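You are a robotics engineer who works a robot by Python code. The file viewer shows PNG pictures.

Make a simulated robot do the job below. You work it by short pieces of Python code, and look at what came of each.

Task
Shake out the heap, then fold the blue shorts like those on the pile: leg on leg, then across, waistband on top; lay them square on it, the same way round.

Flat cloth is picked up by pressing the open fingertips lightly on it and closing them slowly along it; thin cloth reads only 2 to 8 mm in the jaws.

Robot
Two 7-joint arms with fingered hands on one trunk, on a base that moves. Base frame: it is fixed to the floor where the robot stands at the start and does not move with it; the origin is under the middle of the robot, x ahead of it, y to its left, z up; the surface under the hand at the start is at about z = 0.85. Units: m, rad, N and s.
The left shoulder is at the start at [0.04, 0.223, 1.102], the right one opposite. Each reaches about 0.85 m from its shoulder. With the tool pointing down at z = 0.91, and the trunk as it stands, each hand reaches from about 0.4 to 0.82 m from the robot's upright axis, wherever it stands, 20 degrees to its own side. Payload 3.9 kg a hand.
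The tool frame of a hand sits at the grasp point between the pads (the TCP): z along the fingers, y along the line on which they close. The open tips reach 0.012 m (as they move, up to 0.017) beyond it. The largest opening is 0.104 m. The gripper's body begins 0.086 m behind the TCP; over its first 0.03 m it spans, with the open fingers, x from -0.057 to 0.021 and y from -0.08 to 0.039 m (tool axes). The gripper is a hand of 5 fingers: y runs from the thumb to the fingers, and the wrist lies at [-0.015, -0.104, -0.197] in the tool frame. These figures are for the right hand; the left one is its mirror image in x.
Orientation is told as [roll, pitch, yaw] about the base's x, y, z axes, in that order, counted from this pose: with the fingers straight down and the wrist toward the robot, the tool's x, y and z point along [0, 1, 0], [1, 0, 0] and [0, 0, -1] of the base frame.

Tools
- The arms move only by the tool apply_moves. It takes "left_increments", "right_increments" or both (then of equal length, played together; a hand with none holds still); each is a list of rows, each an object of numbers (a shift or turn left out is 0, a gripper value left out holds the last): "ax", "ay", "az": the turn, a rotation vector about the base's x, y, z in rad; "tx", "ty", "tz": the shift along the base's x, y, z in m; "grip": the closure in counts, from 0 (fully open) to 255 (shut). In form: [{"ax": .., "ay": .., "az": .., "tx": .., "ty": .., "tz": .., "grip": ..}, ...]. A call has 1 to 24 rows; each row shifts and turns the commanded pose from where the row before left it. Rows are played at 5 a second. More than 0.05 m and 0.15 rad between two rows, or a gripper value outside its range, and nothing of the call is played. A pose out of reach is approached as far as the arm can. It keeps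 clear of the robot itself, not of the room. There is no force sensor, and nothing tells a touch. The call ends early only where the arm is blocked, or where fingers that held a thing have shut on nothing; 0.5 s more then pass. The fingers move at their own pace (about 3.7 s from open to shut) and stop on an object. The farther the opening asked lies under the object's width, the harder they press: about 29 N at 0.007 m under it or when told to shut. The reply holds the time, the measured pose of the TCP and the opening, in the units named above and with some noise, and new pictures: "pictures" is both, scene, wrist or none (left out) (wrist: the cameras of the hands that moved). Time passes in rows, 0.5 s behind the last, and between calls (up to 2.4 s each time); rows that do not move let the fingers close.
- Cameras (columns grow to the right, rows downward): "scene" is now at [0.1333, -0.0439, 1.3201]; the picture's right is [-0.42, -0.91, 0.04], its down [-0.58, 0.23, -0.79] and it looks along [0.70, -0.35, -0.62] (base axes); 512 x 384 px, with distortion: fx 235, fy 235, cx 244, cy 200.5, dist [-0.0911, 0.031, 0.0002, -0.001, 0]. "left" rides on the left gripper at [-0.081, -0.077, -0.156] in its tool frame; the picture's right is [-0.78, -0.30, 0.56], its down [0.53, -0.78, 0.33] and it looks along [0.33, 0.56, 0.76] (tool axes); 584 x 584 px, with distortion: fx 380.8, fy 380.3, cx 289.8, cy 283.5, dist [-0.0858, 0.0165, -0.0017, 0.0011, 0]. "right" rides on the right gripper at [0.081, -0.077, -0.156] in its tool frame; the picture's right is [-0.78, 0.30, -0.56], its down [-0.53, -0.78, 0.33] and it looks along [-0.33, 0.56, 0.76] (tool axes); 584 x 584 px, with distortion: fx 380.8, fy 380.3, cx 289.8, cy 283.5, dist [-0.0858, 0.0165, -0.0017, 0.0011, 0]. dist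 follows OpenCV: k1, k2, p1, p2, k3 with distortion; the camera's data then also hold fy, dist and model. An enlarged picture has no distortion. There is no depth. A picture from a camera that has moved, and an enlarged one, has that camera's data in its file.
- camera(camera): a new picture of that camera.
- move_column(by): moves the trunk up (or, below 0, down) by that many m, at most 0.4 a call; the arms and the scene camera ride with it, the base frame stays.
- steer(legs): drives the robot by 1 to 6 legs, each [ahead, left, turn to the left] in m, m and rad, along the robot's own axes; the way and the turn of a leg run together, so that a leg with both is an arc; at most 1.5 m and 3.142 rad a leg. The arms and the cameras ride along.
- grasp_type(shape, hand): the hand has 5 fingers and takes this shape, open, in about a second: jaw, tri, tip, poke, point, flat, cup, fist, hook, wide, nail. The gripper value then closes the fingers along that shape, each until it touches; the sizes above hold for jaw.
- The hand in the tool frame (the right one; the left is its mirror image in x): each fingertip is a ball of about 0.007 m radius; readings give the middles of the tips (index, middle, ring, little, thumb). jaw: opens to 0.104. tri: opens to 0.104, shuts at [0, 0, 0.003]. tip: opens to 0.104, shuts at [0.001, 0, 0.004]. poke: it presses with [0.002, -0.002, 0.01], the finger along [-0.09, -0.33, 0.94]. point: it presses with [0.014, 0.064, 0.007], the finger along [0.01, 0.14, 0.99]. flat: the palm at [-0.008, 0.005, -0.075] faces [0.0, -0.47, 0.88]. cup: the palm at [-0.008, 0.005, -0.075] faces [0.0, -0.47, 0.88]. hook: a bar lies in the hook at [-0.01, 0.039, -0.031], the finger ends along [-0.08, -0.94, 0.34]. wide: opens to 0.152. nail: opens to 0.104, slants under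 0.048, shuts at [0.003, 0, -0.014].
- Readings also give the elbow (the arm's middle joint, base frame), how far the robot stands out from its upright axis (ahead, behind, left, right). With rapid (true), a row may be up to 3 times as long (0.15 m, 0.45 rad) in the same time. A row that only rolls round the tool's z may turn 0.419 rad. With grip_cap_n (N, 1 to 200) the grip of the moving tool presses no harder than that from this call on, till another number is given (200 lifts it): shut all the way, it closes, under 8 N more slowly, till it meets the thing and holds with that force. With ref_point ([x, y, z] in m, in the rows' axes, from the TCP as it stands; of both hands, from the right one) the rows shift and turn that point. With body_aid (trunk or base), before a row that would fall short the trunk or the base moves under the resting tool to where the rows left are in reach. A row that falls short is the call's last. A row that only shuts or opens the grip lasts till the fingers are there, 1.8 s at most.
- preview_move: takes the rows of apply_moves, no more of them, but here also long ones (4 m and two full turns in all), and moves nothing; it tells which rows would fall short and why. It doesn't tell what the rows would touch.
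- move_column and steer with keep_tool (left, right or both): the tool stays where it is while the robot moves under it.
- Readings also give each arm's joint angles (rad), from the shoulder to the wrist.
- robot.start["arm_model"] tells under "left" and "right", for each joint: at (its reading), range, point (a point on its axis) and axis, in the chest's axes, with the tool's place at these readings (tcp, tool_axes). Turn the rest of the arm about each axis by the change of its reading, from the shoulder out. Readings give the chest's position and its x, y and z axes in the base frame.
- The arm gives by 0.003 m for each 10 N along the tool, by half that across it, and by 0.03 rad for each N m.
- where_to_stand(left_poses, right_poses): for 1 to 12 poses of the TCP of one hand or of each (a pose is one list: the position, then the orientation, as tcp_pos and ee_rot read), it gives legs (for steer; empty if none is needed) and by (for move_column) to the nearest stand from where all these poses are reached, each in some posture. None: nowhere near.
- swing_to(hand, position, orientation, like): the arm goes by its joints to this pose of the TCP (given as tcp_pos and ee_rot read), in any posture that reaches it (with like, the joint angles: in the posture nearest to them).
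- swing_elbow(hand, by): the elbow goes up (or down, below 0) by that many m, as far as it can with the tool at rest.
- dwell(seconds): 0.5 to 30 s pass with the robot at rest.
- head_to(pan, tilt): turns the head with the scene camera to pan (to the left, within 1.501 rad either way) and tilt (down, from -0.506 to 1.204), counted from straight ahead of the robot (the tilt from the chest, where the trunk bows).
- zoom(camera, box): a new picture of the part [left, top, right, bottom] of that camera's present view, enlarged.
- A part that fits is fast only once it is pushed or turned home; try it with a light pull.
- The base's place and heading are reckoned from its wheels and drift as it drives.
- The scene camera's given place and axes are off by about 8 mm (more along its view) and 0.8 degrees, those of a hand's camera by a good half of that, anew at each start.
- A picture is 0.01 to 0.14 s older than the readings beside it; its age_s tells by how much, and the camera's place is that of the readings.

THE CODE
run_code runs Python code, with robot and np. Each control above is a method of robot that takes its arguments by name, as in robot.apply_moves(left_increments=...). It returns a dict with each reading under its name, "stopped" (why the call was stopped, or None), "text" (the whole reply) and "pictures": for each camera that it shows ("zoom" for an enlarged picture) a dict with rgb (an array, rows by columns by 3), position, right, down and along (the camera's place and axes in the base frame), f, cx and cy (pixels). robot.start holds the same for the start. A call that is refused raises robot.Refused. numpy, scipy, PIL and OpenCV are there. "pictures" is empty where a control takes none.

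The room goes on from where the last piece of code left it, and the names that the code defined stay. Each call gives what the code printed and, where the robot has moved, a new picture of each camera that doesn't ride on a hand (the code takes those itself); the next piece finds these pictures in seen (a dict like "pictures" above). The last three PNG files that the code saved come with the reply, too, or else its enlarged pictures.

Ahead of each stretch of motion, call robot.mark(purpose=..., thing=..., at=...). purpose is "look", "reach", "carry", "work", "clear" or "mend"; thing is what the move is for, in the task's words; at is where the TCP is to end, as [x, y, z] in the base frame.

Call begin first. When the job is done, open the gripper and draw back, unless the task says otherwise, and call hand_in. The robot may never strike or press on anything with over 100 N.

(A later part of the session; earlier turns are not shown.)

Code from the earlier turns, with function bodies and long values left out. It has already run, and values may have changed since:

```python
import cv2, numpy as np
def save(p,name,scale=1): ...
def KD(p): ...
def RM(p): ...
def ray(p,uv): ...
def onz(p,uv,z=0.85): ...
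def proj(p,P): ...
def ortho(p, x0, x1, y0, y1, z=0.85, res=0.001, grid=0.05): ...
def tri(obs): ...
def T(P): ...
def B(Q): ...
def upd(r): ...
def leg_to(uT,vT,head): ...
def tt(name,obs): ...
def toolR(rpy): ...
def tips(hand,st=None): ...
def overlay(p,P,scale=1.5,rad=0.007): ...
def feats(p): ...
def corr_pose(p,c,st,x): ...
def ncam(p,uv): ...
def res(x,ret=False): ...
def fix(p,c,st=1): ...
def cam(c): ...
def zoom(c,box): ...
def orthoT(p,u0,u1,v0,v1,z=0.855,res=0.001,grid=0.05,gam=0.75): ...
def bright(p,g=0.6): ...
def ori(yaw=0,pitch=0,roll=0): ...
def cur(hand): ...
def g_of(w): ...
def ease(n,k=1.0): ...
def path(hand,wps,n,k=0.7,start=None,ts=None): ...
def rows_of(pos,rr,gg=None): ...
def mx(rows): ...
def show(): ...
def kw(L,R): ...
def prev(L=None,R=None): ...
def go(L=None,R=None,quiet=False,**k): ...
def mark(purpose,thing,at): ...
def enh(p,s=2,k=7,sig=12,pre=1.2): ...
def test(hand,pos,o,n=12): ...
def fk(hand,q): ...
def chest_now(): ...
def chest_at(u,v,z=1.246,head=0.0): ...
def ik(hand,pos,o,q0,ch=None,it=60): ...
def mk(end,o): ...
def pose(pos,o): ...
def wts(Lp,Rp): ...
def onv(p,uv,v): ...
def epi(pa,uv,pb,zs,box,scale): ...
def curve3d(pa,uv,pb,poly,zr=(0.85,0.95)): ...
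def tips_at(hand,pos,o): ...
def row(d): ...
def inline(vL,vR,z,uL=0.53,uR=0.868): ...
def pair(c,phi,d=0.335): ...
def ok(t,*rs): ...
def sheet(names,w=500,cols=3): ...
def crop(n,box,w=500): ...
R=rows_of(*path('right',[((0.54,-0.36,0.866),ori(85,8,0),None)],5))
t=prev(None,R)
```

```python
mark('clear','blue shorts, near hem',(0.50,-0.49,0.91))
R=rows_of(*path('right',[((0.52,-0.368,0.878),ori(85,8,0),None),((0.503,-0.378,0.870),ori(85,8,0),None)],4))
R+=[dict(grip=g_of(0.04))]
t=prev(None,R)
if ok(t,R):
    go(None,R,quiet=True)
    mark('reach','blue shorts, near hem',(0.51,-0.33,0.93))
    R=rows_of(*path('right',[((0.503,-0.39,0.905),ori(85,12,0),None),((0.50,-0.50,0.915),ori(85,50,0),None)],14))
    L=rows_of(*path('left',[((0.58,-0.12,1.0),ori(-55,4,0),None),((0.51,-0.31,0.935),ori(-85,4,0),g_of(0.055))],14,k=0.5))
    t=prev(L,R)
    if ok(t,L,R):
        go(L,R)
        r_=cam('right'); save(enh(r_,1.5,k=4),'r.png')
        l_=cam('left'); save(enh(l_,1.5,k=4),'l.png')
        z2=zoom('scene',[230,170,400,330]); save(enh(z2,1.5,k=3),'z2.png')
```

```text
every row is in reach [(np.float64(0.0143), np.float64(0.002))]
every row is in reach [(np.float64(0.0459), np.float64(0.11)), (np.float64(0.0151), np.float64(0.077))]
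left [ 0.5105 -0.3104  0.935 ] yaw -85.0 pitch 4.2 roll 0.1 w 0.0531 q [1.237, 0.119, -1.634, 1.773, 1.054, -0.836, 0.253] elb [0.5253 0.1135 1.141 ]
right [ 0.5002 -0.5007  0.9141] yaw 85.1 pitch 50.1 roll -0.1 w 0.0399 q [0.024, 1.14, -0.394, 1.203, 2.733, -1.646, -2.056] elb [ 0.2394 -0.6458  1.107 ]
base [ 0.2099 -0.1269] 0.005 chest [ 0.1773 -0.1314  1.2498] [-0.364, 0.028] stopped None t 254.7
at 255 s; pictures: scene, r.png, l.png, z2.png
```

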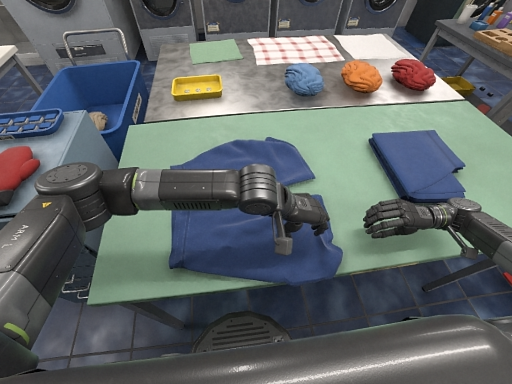

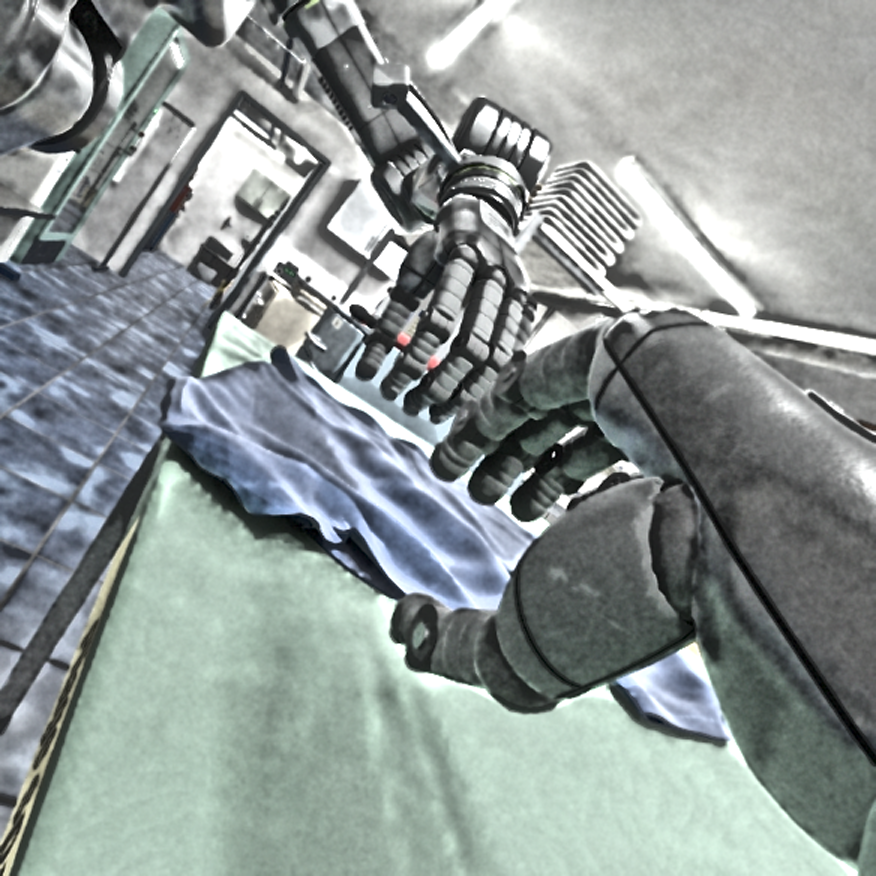

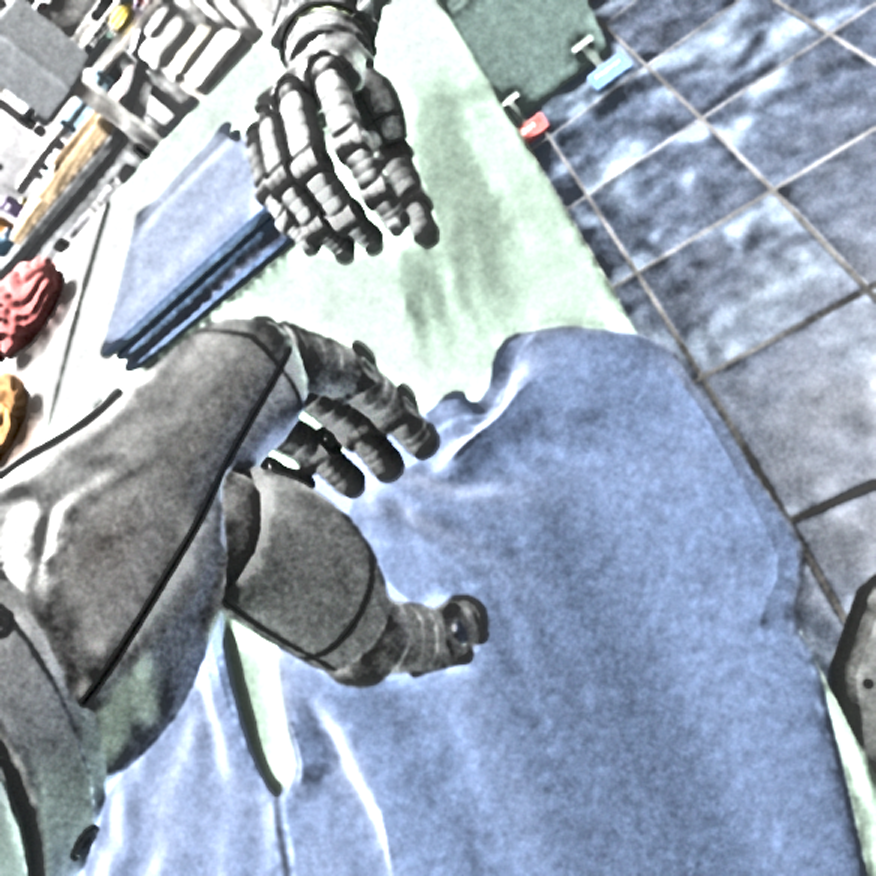

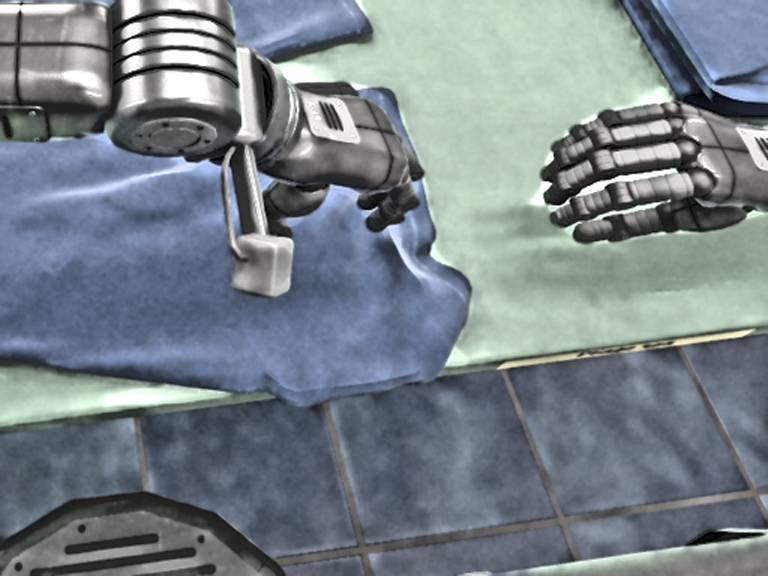

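```python
za=zoom('right',[100,250,290,440]); a=za['rgb'].astype(np.float32); save(255*np.clip(a/150.,0,1)**0.6,'z.png',1.8)
za2=zoom('right',[150,300,260,410]); a=za2['rgb'].astype(np.float32); save(255*np.clip(a/130.,0,1)**0.55,'z2.png',1.8)
zl=zoom('left',[250,170,560,480]); save(enh(zl,1.7,k=4),'l.png')
print(T(za['position']))
```

```text
[ 0.4063 -0.6529  0.9525]
at 255 s; pictures: z.png, z2.png, l.png
```

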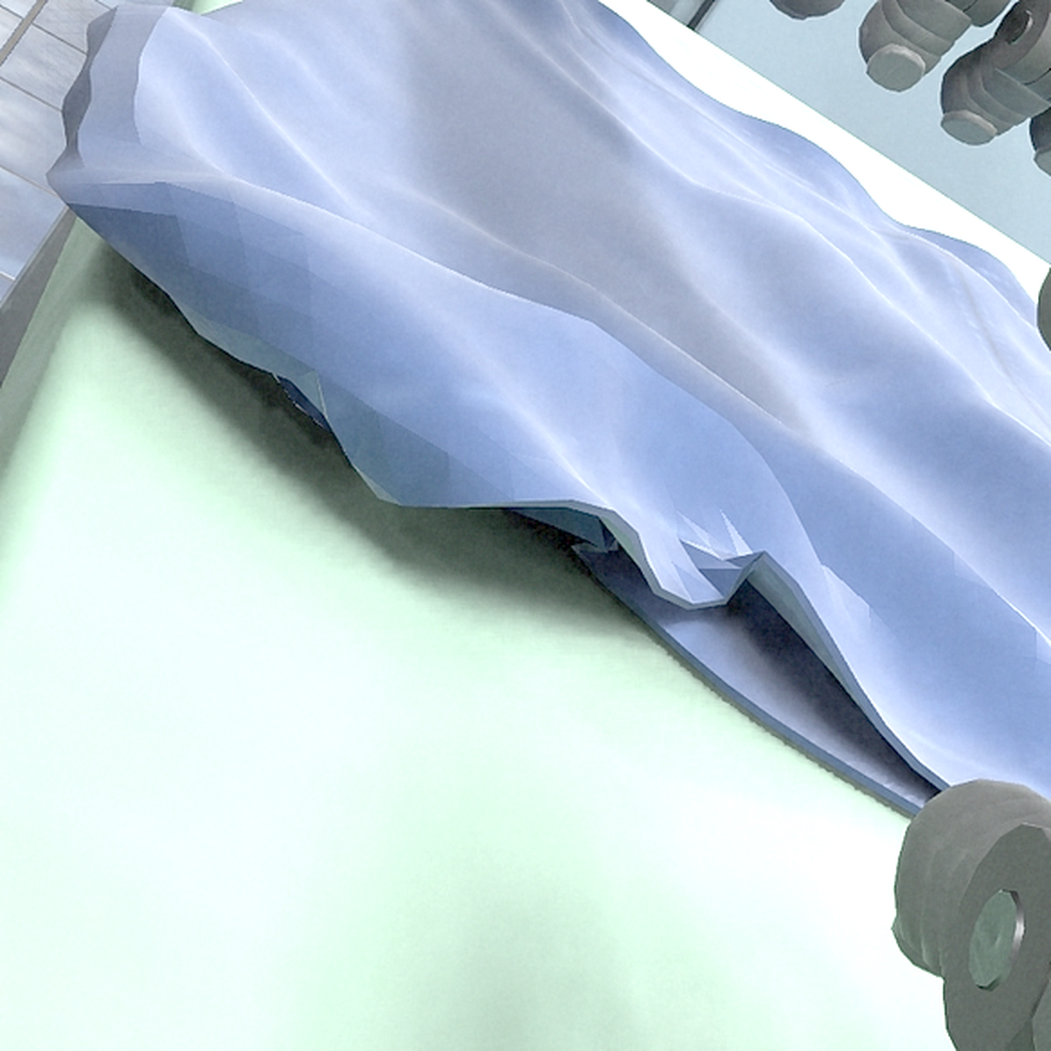

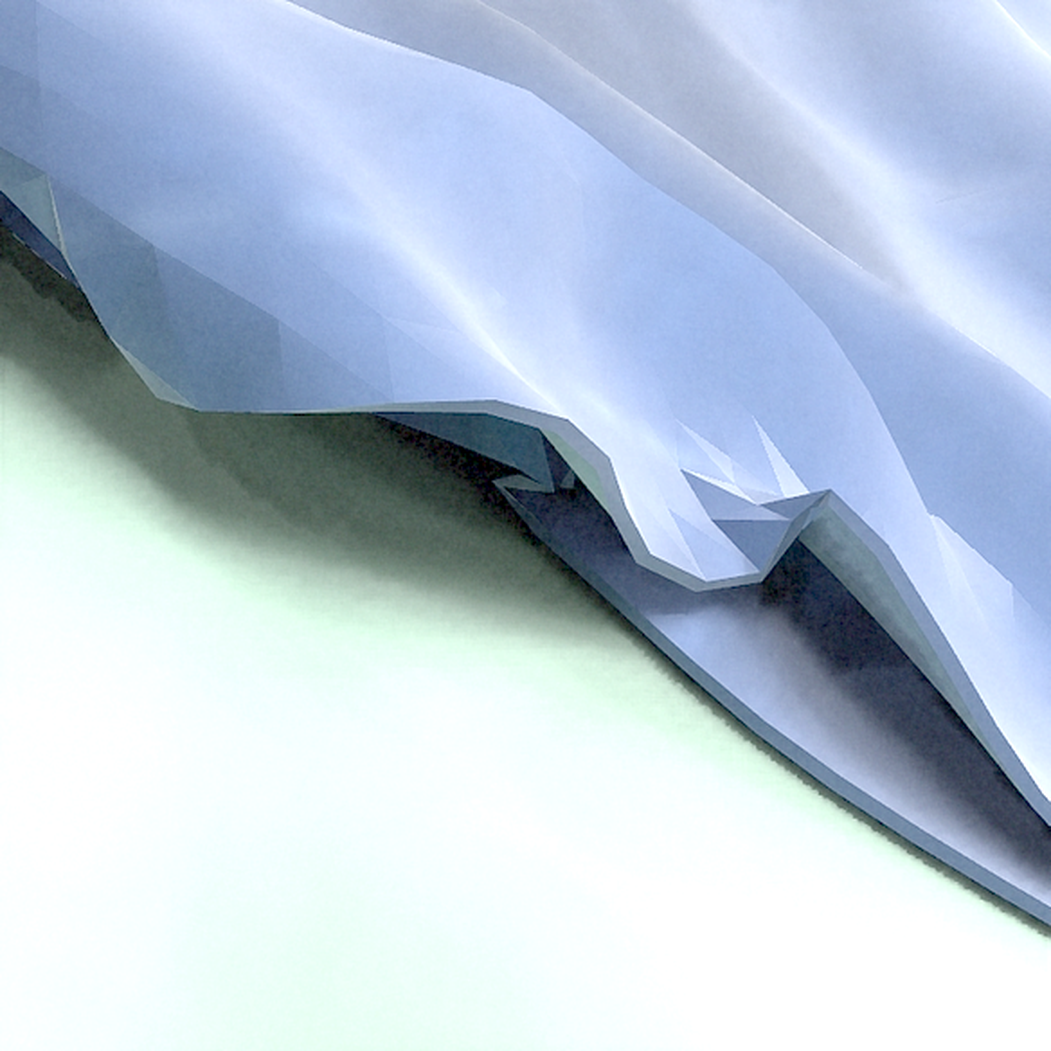

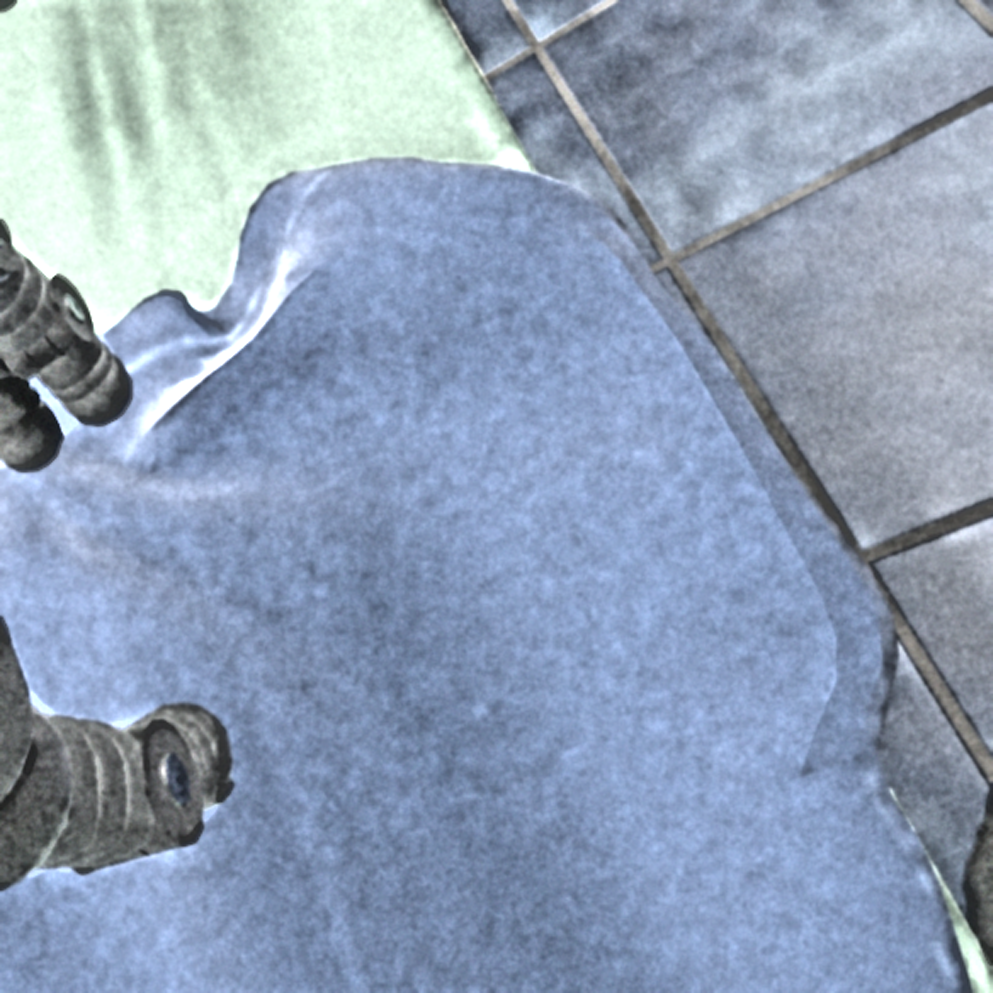

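```python
tt('arch',[(za2,(828,495),1.8),(zl,(172,292),1.7)])
tt('dip',[(za2,(705,586),1.8),(zl,(210,314),1.7)])
tt('lobe',[(za2,(495,403),1.8),(zl,(250,212),1.7)])
print('bottom hem',T(onz(za2,np.array([(497,482),(750,730),(1045,935)])/1.8,0.853)))
print('ridge',curve3d(za2,np.array((528,90))/1.8,zl,np.array([(130,460),(160,420),(240,350),(320,265)])/1.7),curve3d(za2,np.array((820,320))/1.8,zl,np.array([(130,460),(160,420),(240,350),(320,265)])/1.7))
l_=cam('left'); save(orthoT(l_,0.38,0.72,-0.52,-0.15,z=0.862,res=0.0005),'o.png')
```

```text
arch [ 0.5144 -0.4079  0.8722] [0.0003 0.0003]
dip [ 0.5114 -0.4051  0.8601] [0.0008 0.0008]
lobe [ 0.4863 -0.4181  0.8705] [0.0013 0.0013]
bottom hem [[ 0.4999 -0.3859  0.853 ]
 [ 0.5209 -0.4085  0.853 ]
 [ 0.5472 -0.4187  0.853 ]]
ridge (array([ 0.4849, -0.3796,  0.8808]), np.float64(0.2)) (array([ 0.5195, -0.374 ,  0.8746]), np.float64(0.3))
at 255 s; pictures: o.png
```

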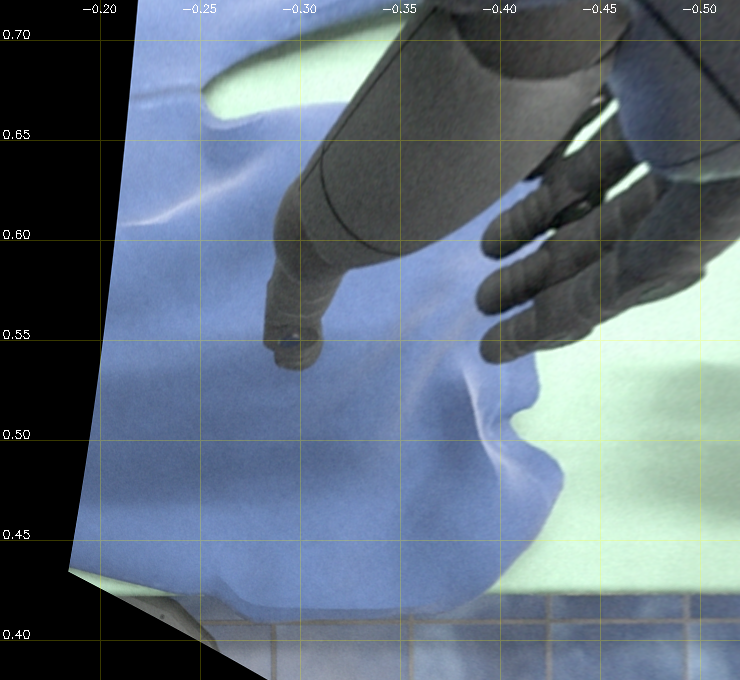

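```python
mark('reach','blue shorts, top layer of near hem',(0.508,-0.375,0.865))
L=rows_of(*path('left',[((0.508,-0.372,0.90),ori(-85,3,0),g_of(0.045)),((0.508,-0.375,0.865),ori(-85,3,0),None)],7))
L+=[dict(grip=g) for g in (165,185,205,225,255)]
t=prev(L,None)
if ok(t,L):
    go(L,None)
    zl=zoom('left',[170,220,430,480]); save(enh(zl,1.5,k=3),'l.png')
    za=zoom('right',[100,250,290,440]); a=za['rgb'].astype(np.float32); save(255*np.clip(a/150.,0,1)**0.6,'z.png',1.6)
```

```text
every row is in reach [(np.float64(0.0211), np.float64(0.006))]
left [ 0.5078 -0.3756  0.8658] yaw -85.0 pitch 2.9 roll -0.3 w 0.0108 q [1.033, -0.094, -1.609, 1.447, 0.969, -0.827, 0.106] elb [0.4939 0.0438 1.083 ]
right [ 0.5002 -0.5012  0.9141] yaw 85.1 pitch 50.1 roll -0.2 w 0.0399 q [0.024, 1.14, -0.396, 1.203, 2.733, -1.646, -2.058] elb [ 0.2394 -0.6458  1.107 ]
base [ 0.2099 -0.1269] 0.005 chest [ 0.177  -0.1321  1.2502] [-0.364, 0.028] stopped None t 258.3
at 258 s; pictures: scene, l.png, z.png
```

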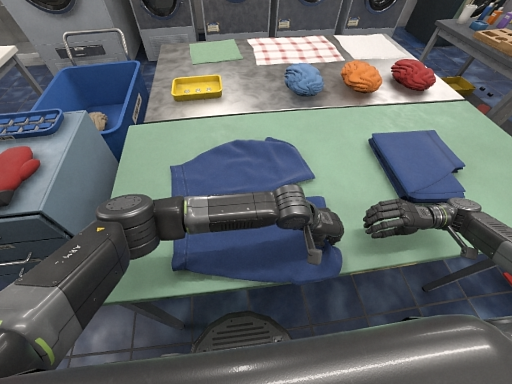

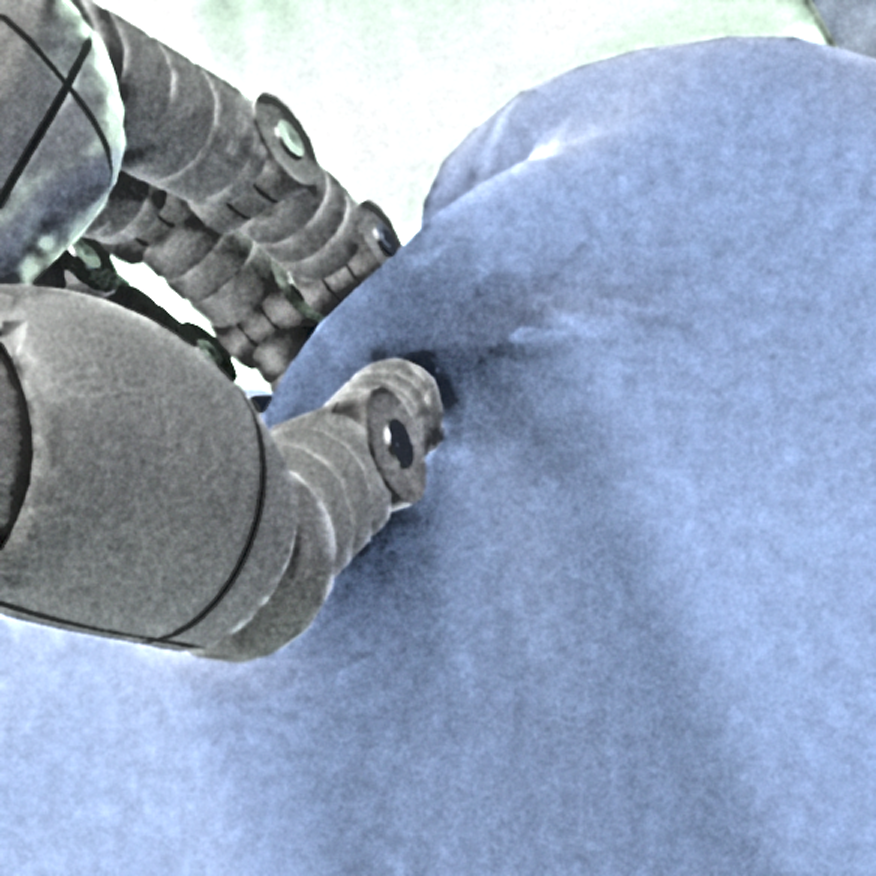

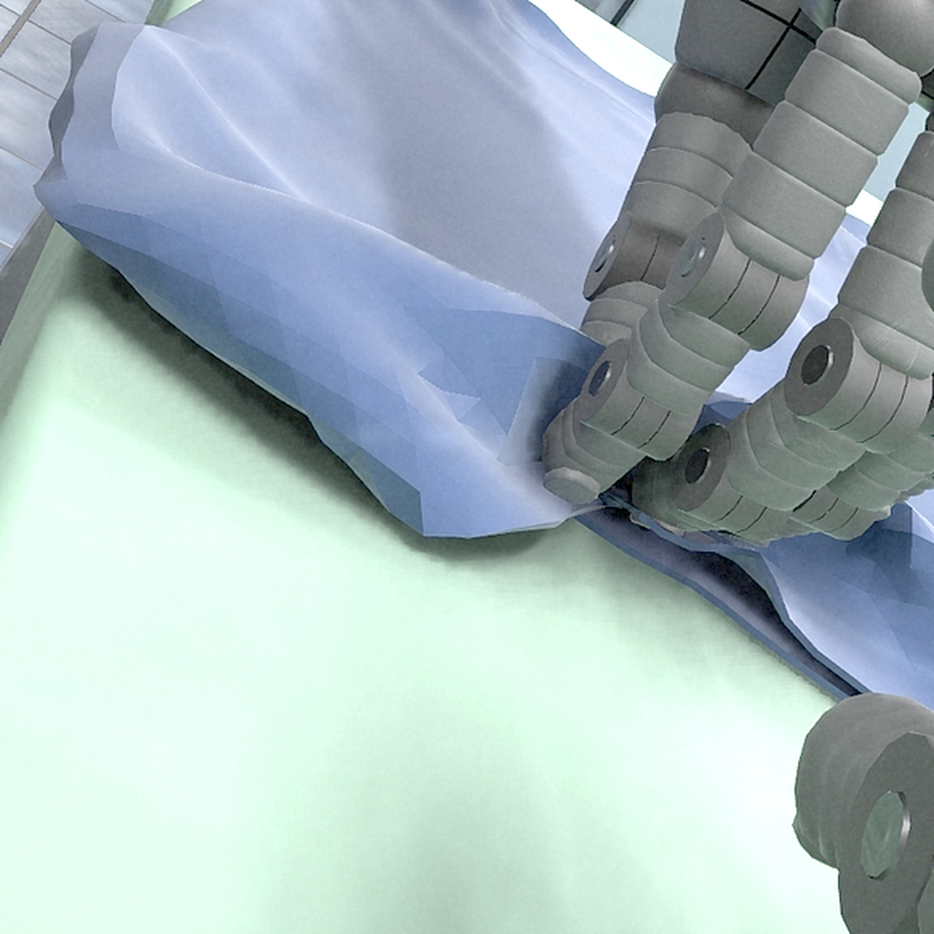

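```python
mark('work','blue shorts, near hem',(0.515,-0.368,0.93))
L=rows_of(*path('left',[((0.515,-0.368,0.93),ori(-85,15,0),None)],5))
t=prev(L,None)
if ok(t,L):
    go(L,None)
    za=zoom('right',[100,190,340,430]); a=za['rgb'].astype(np.float32); save(255*np.clip(a/130.,0,1)**0.55,'z.png',1.8)
    l_=cam('left'); save(enh(l_,1.5,k=4),'l.png')
```

```text
every row is in reach [(np.float64(0.018), np.float64(0.058))]
left [ 0.5153 -0.3673  0.9286] yaw -85.2 pitch 14.9 roll 0.1 w 0.0075 q [1.035, 0.047, -1.511, 1.651, 0.937, -0.733, 0.12] elb [0.4982 0.0901 1.083 ]
right [ 0.5003 -0.501   0.9141] yaw 85.1 pitch 50.1 roll -0.2 w 0.0399 q [0.024, 1.14, -0.396, 1.201, 2.733, -1.646, -2.058] elb [ 0.2394 -0.6458  1.107 ]
base [ 0.2099 -0.1269] 0.005 chest [ 0.1773 -0.1319  1.2502] [-0.364, 0.028] stopped None t 260.4
at 260 s; pictures: scene, z.png, l.png
```

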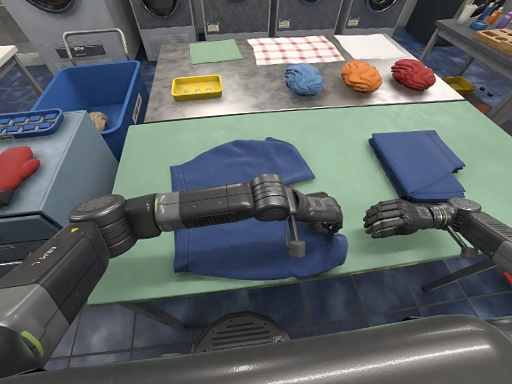

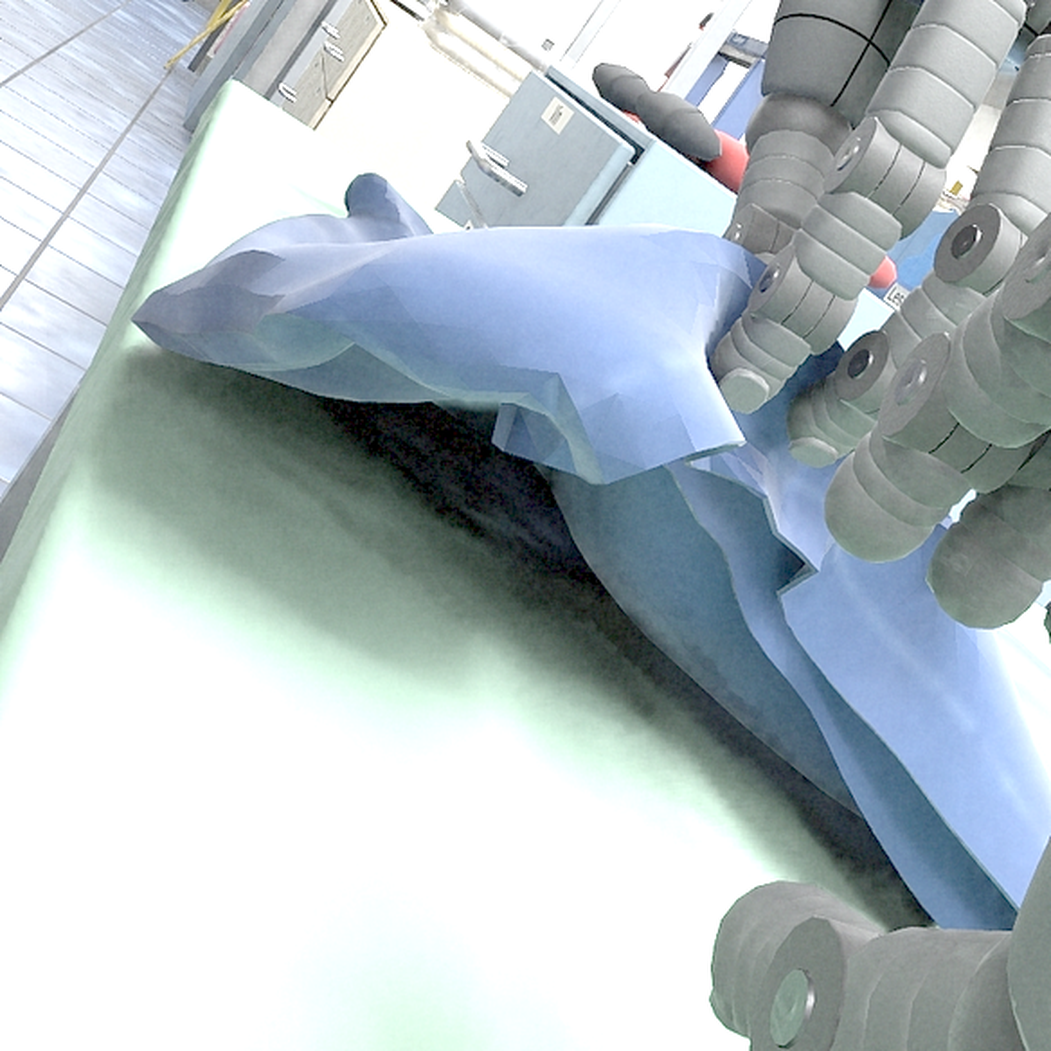

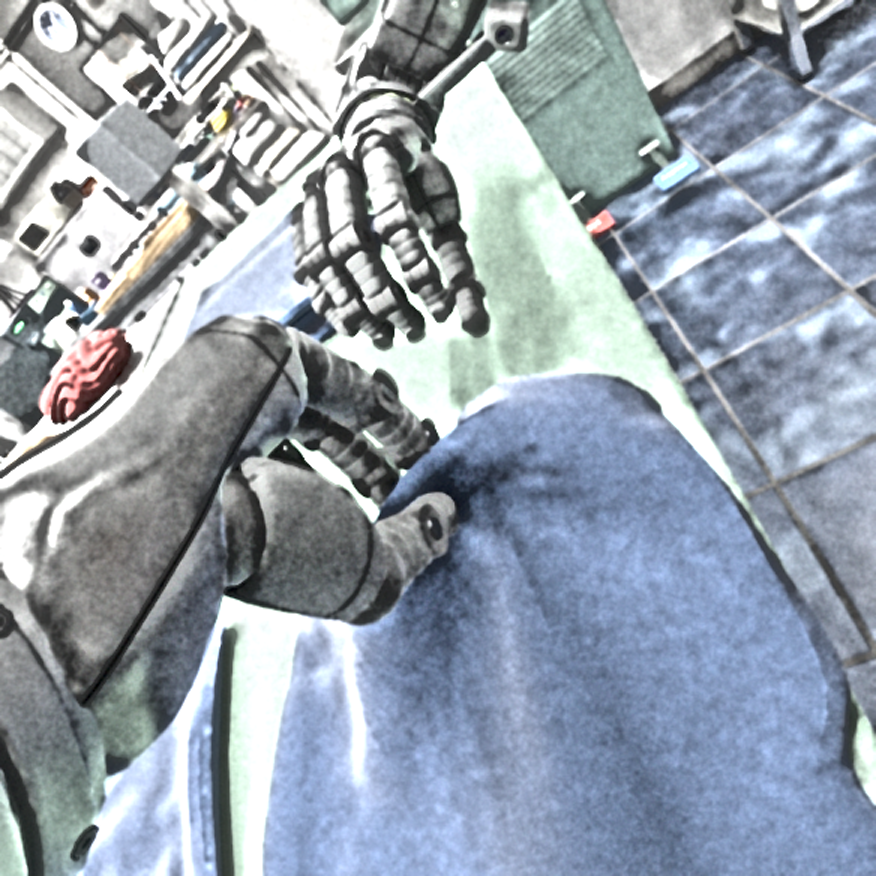

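```python
za=zoom('right',[190,250,310,370]); a=za['rgb'].astype(np.float32); save(255*np.clip(a/110.,0,1)**0.6,'z.png',1.8)
zb=zoom('right',[120,220,240,340]); a=zb['rgb'].astype(np.float32); save(255*np.clip(a/110.,0,1)**0.6,'z2.png',1.8)
```

```text
at 260 s; pictures: z.png, z2.png
```

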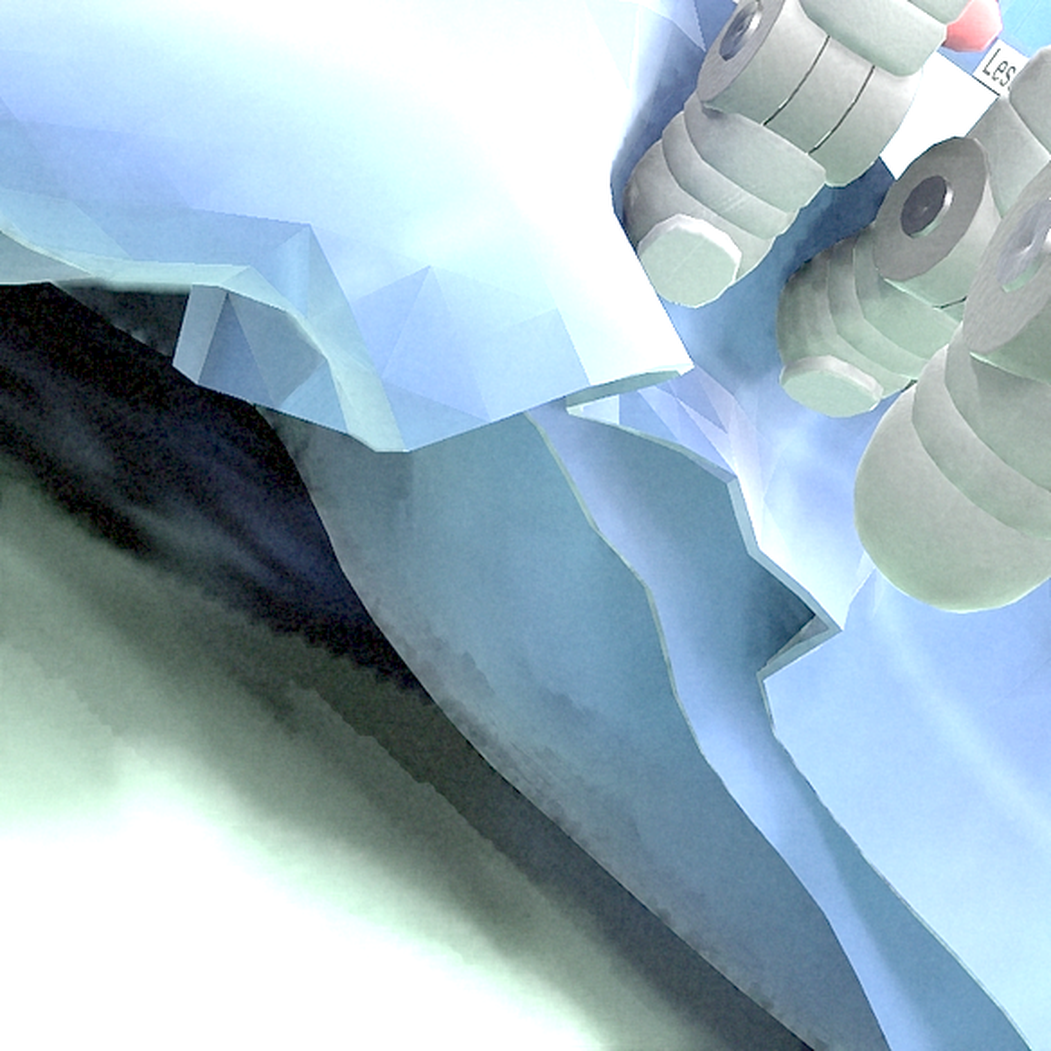

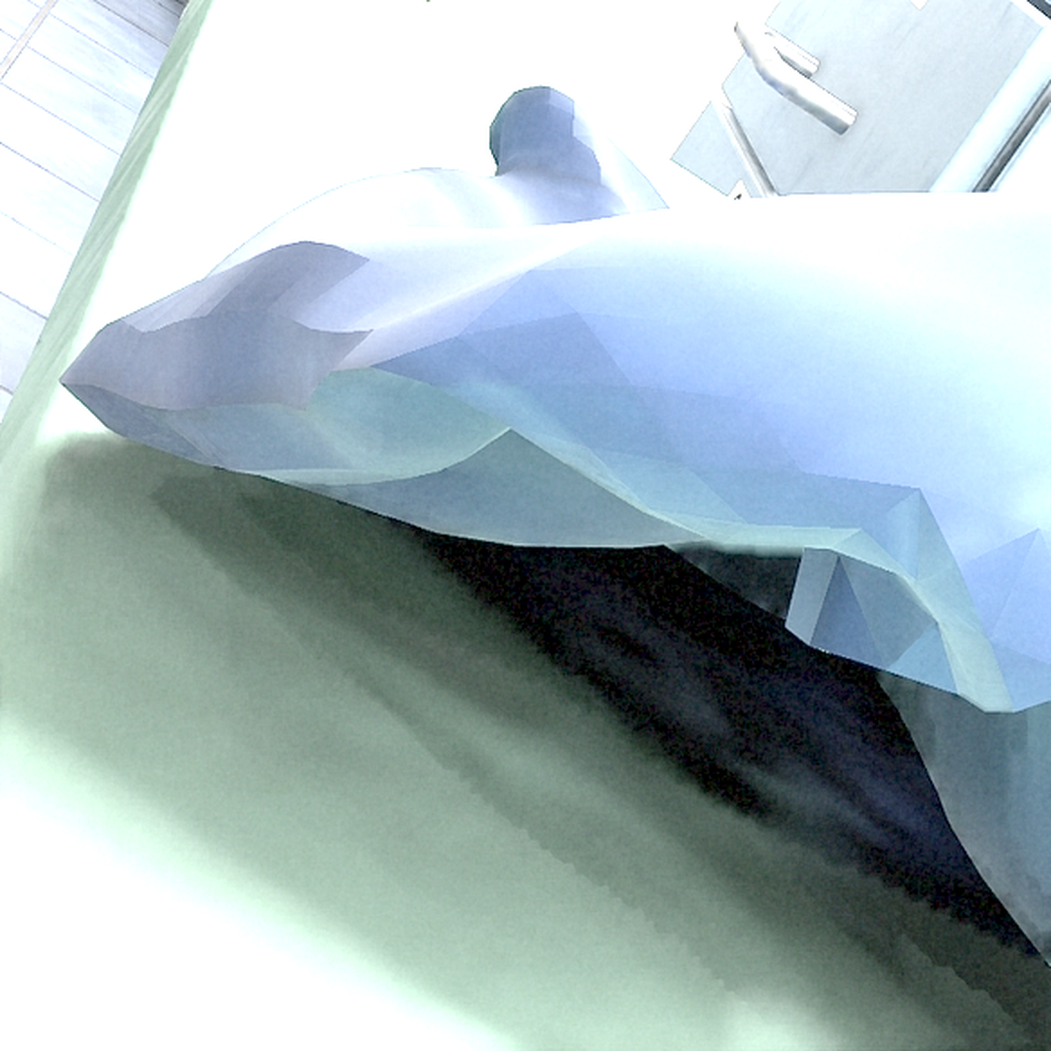

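```python
mark('work','blue shorts, near hem',(0.515,-0.352,0.96))
L=rows_of(*path('left',[((0.515,-0.352,0.96),ori(-85,58,0),None)],7))
t=prev(L,None)
if ok(t,L):
    go(L,None)
    za=zoom('right',[120,160,360,400]); a=za['rgb'].astype(np.float32); save(255*np.clip(a/140.,0,1)**0.55,'z.png',1.8)
    zs=zoom('scene',[280,190,400,310]); save(enh(zs,1.5,k=3),'z2.png')
```

```text
every row is in reach [(np.float64(0.0069), np.float64(0.149))]
at 260 s; pictures: scene
```

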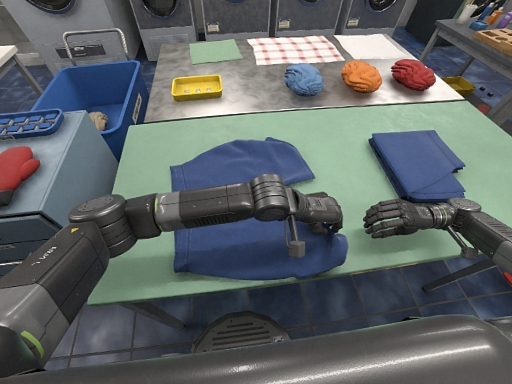

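```python
L=rows_of(*path('left',[((0.515,-0.352,0.96),ori(-85,58,0),None)],8))
t=prev(L,None)
if ok(t,L):
    go(L,None)
    za=zoom('right',[120,160,360,400]); a=za['rgb'].astype(np.float32); save(255*np.clip(a/140.,0,1)**0.55,'z.png',1.8)
    zs=zoom('scene',[280,190,400,310]); save(enh(zs,1.5,k=3),'z2.png')
```

```text
every row is in reach [(np.float64(0.006), np.float64(0.129))]
left [ 0.5158 -0.3519  0.9602] yaw -84.7 pitch 57.9 roll -0.4 w 0.0072 q [0.935, 0.271, -1.707, 1.642, 0.951, 0.314, -0.031] elb [0.4728 0.163  1.057 ]
right [ 0.5002 -0.5011  0.9141] yaw 85.1 pitch 50.1 roll -0.2 w 0.0399 q [0.026, 1.138, -0.396, 1.199, 2.733, -1.648, -2.058] elb [ 0.2394 -0.6458  1.107 ]
base [ 0.2099 -0.1269] 0.005 chest [ 0.1771 -0.1314  1.2502] [-0.364, 0.028] stopped None t 262.5
at 263 s; pictures: scene, z.png, z2.png
```

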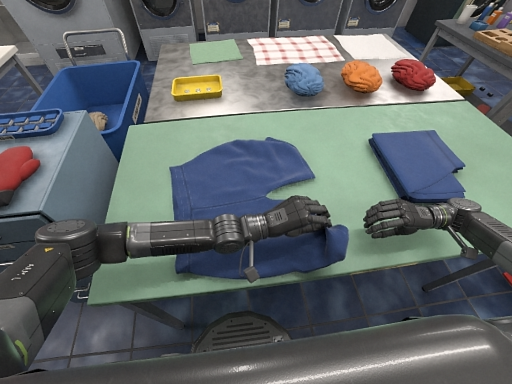

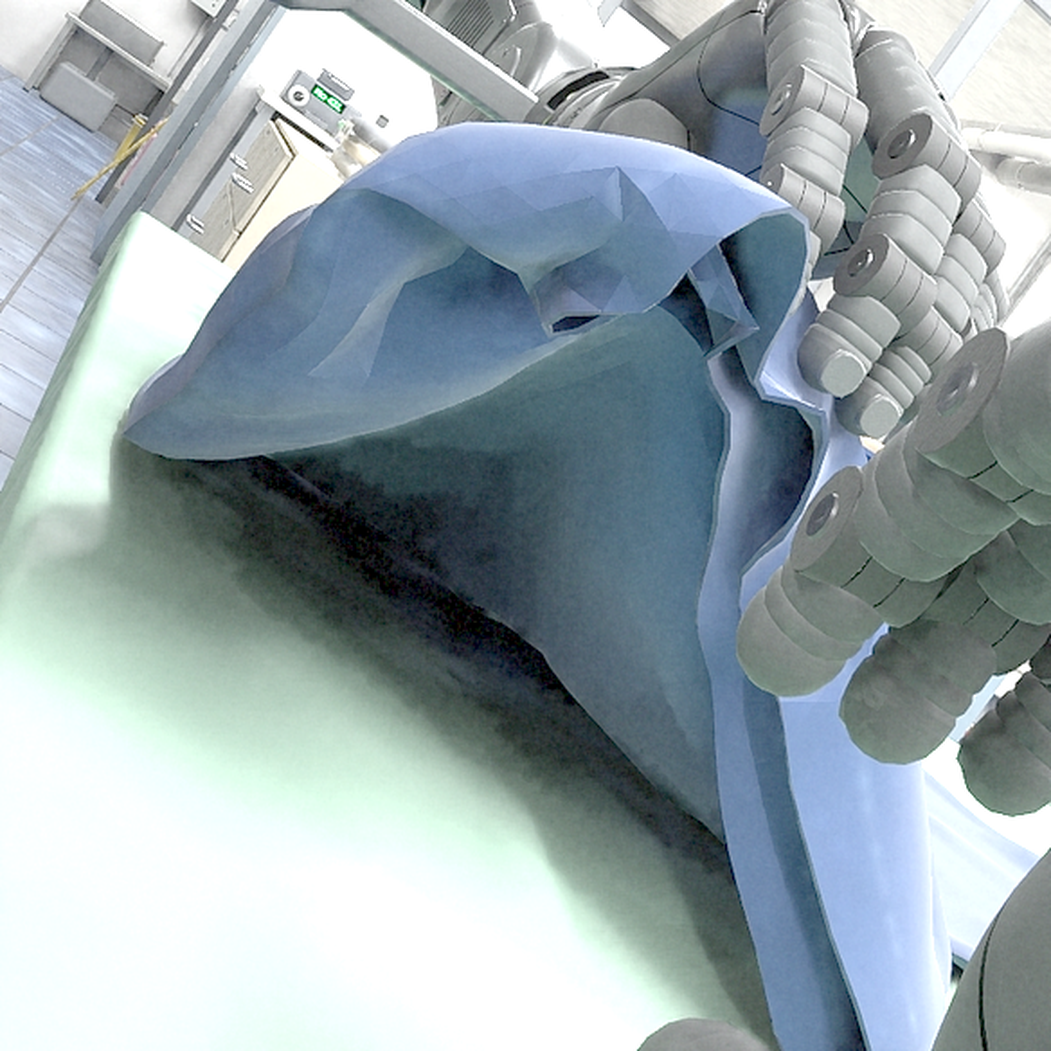

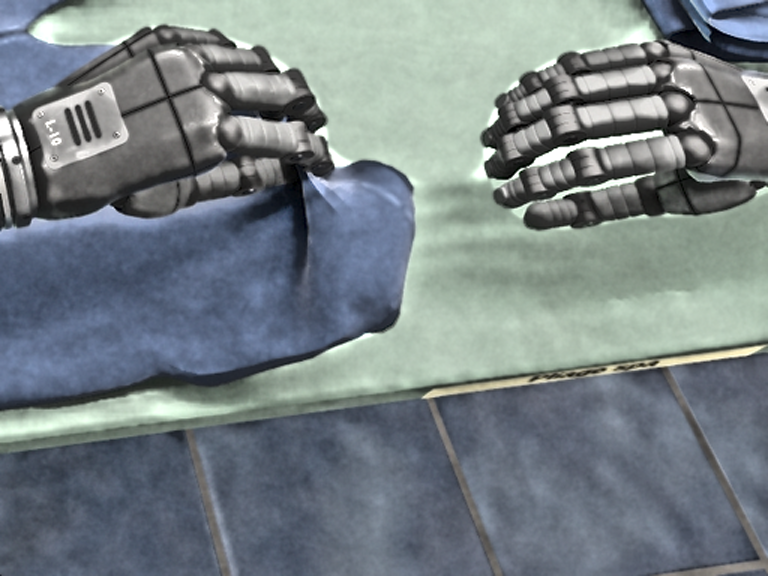

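```python
zb=zoom('right',[215,180,315,280]); a=zb['rgb'].astype(np.float32); save(255*np.clip(a/110.,0,1)**0.6,'z2.png',1.8)
zc=zoom('right',[140,170,270,300]); save(enh(zc,1.8,k=4),'z3.png')
```

```text
at 263 s; pictures: z2.png, z3.png
```

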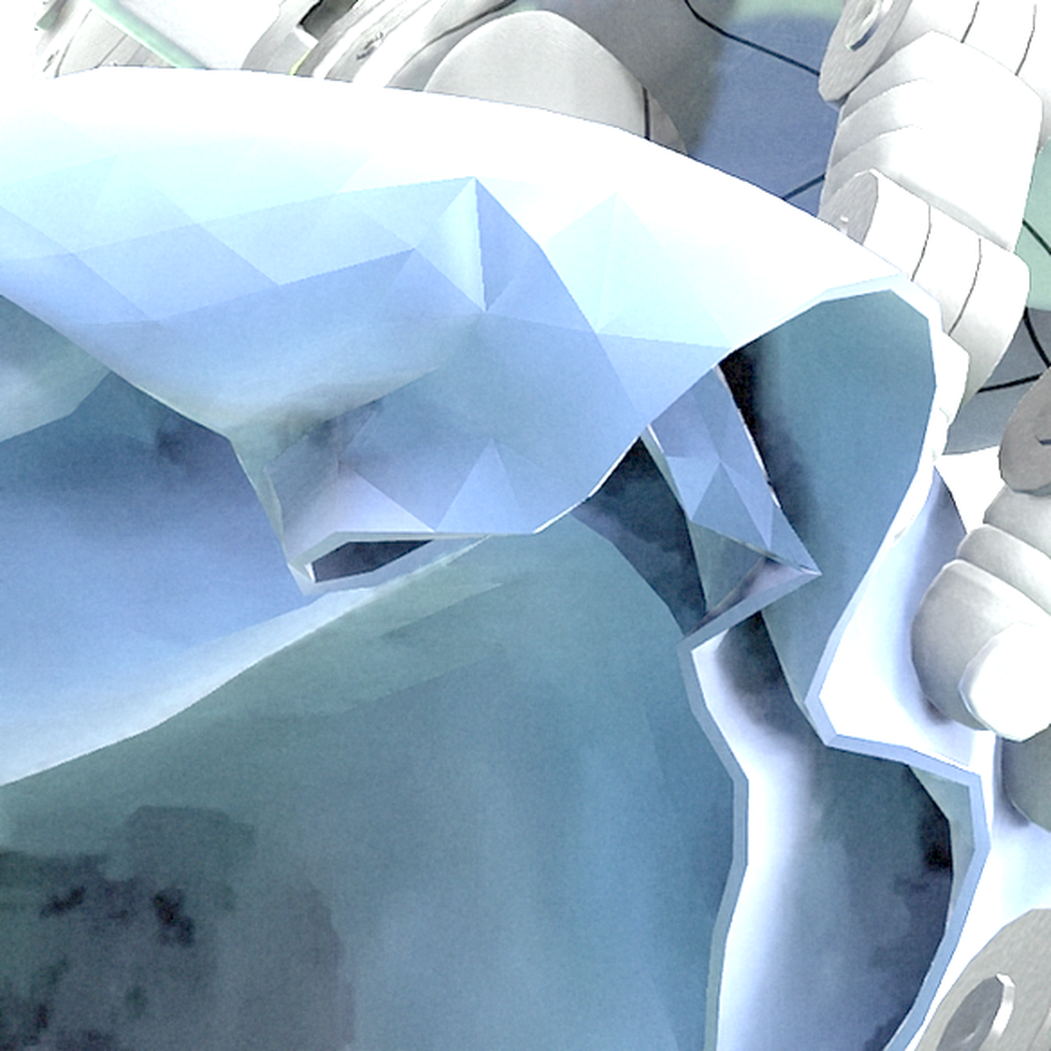

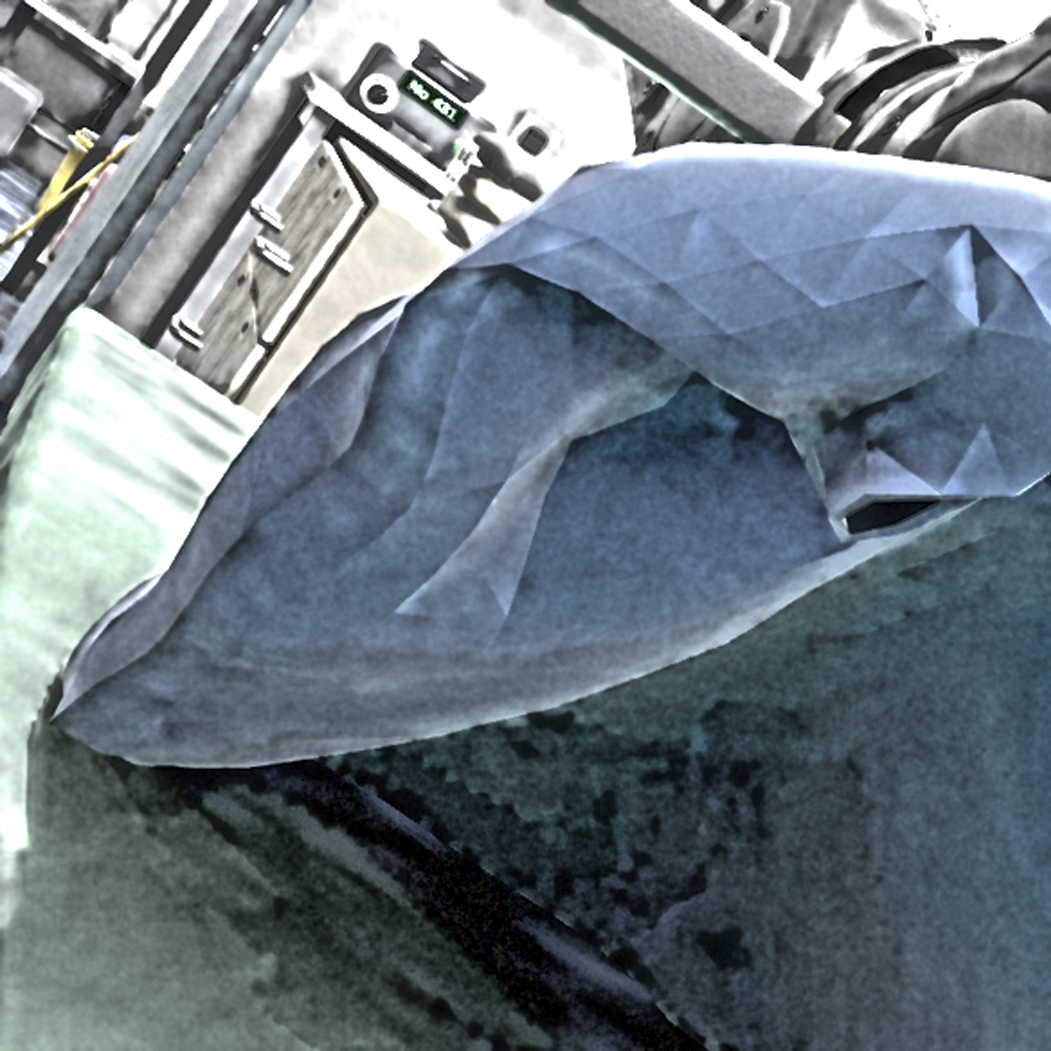

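```python
zA,zB,zC,zS=za,zb,zc,zs
def atv(p,uv,v):
    o=T(p['position']); d=T(ray(p,[uv])[0]); return o+d*(v-o[1])/d[1]
for v in(-0.37,-0.385,-0.40): print(v,atv(zB,np.array((305,585))/1.8,v),atv(zB,np.array((890,282))/1.8,v),atv(zB,np.array((740,800))/1.8,v))
tt('arch',[(zB,(890,282),1.8),(zS,(360,162),1.5)])
tt('A',[(zA,(345,188),1.8),(zS,(393,322),1.5)])
print(T(tips('left')))
print(test('right',(0.47,-0.46,0.945),ori(60,68,0),8))
```

```text
-0.37 [ 0.4796 -0.37    0.9434] [ 0.5026 -0.37    0.987 ] [ 0.517  -0.37    0.9491]
-0.385 [ 0.4758 -0.385   0.9439] [ 0.4975 -0.385   0.9851] [ 0.5111 -0.385   0.9493]
-0.4 [ 0.4719 -0.4     0.9444] [ 0.4924 -0.4     0.9833] [ 0.5053 -0.4     0.9495]
arch [ 0.4995 -0.3781  0.9857] [0.0004 0.0004]
A [ 0.434  -0.3852  0.9437] [0.0014 0.0014]
[[ 0.5081 -0.365   0.9711]
 [ 0.5273 -0.3621  0.9687]
 [ 0.5448 -0.3544  0.9658]
 [ 0.5584 -0.3428  0.973 ]
 [ 0.5112 -0.3517  0.9623]]
every row is in reach
at 263 s; pictures: scene
```

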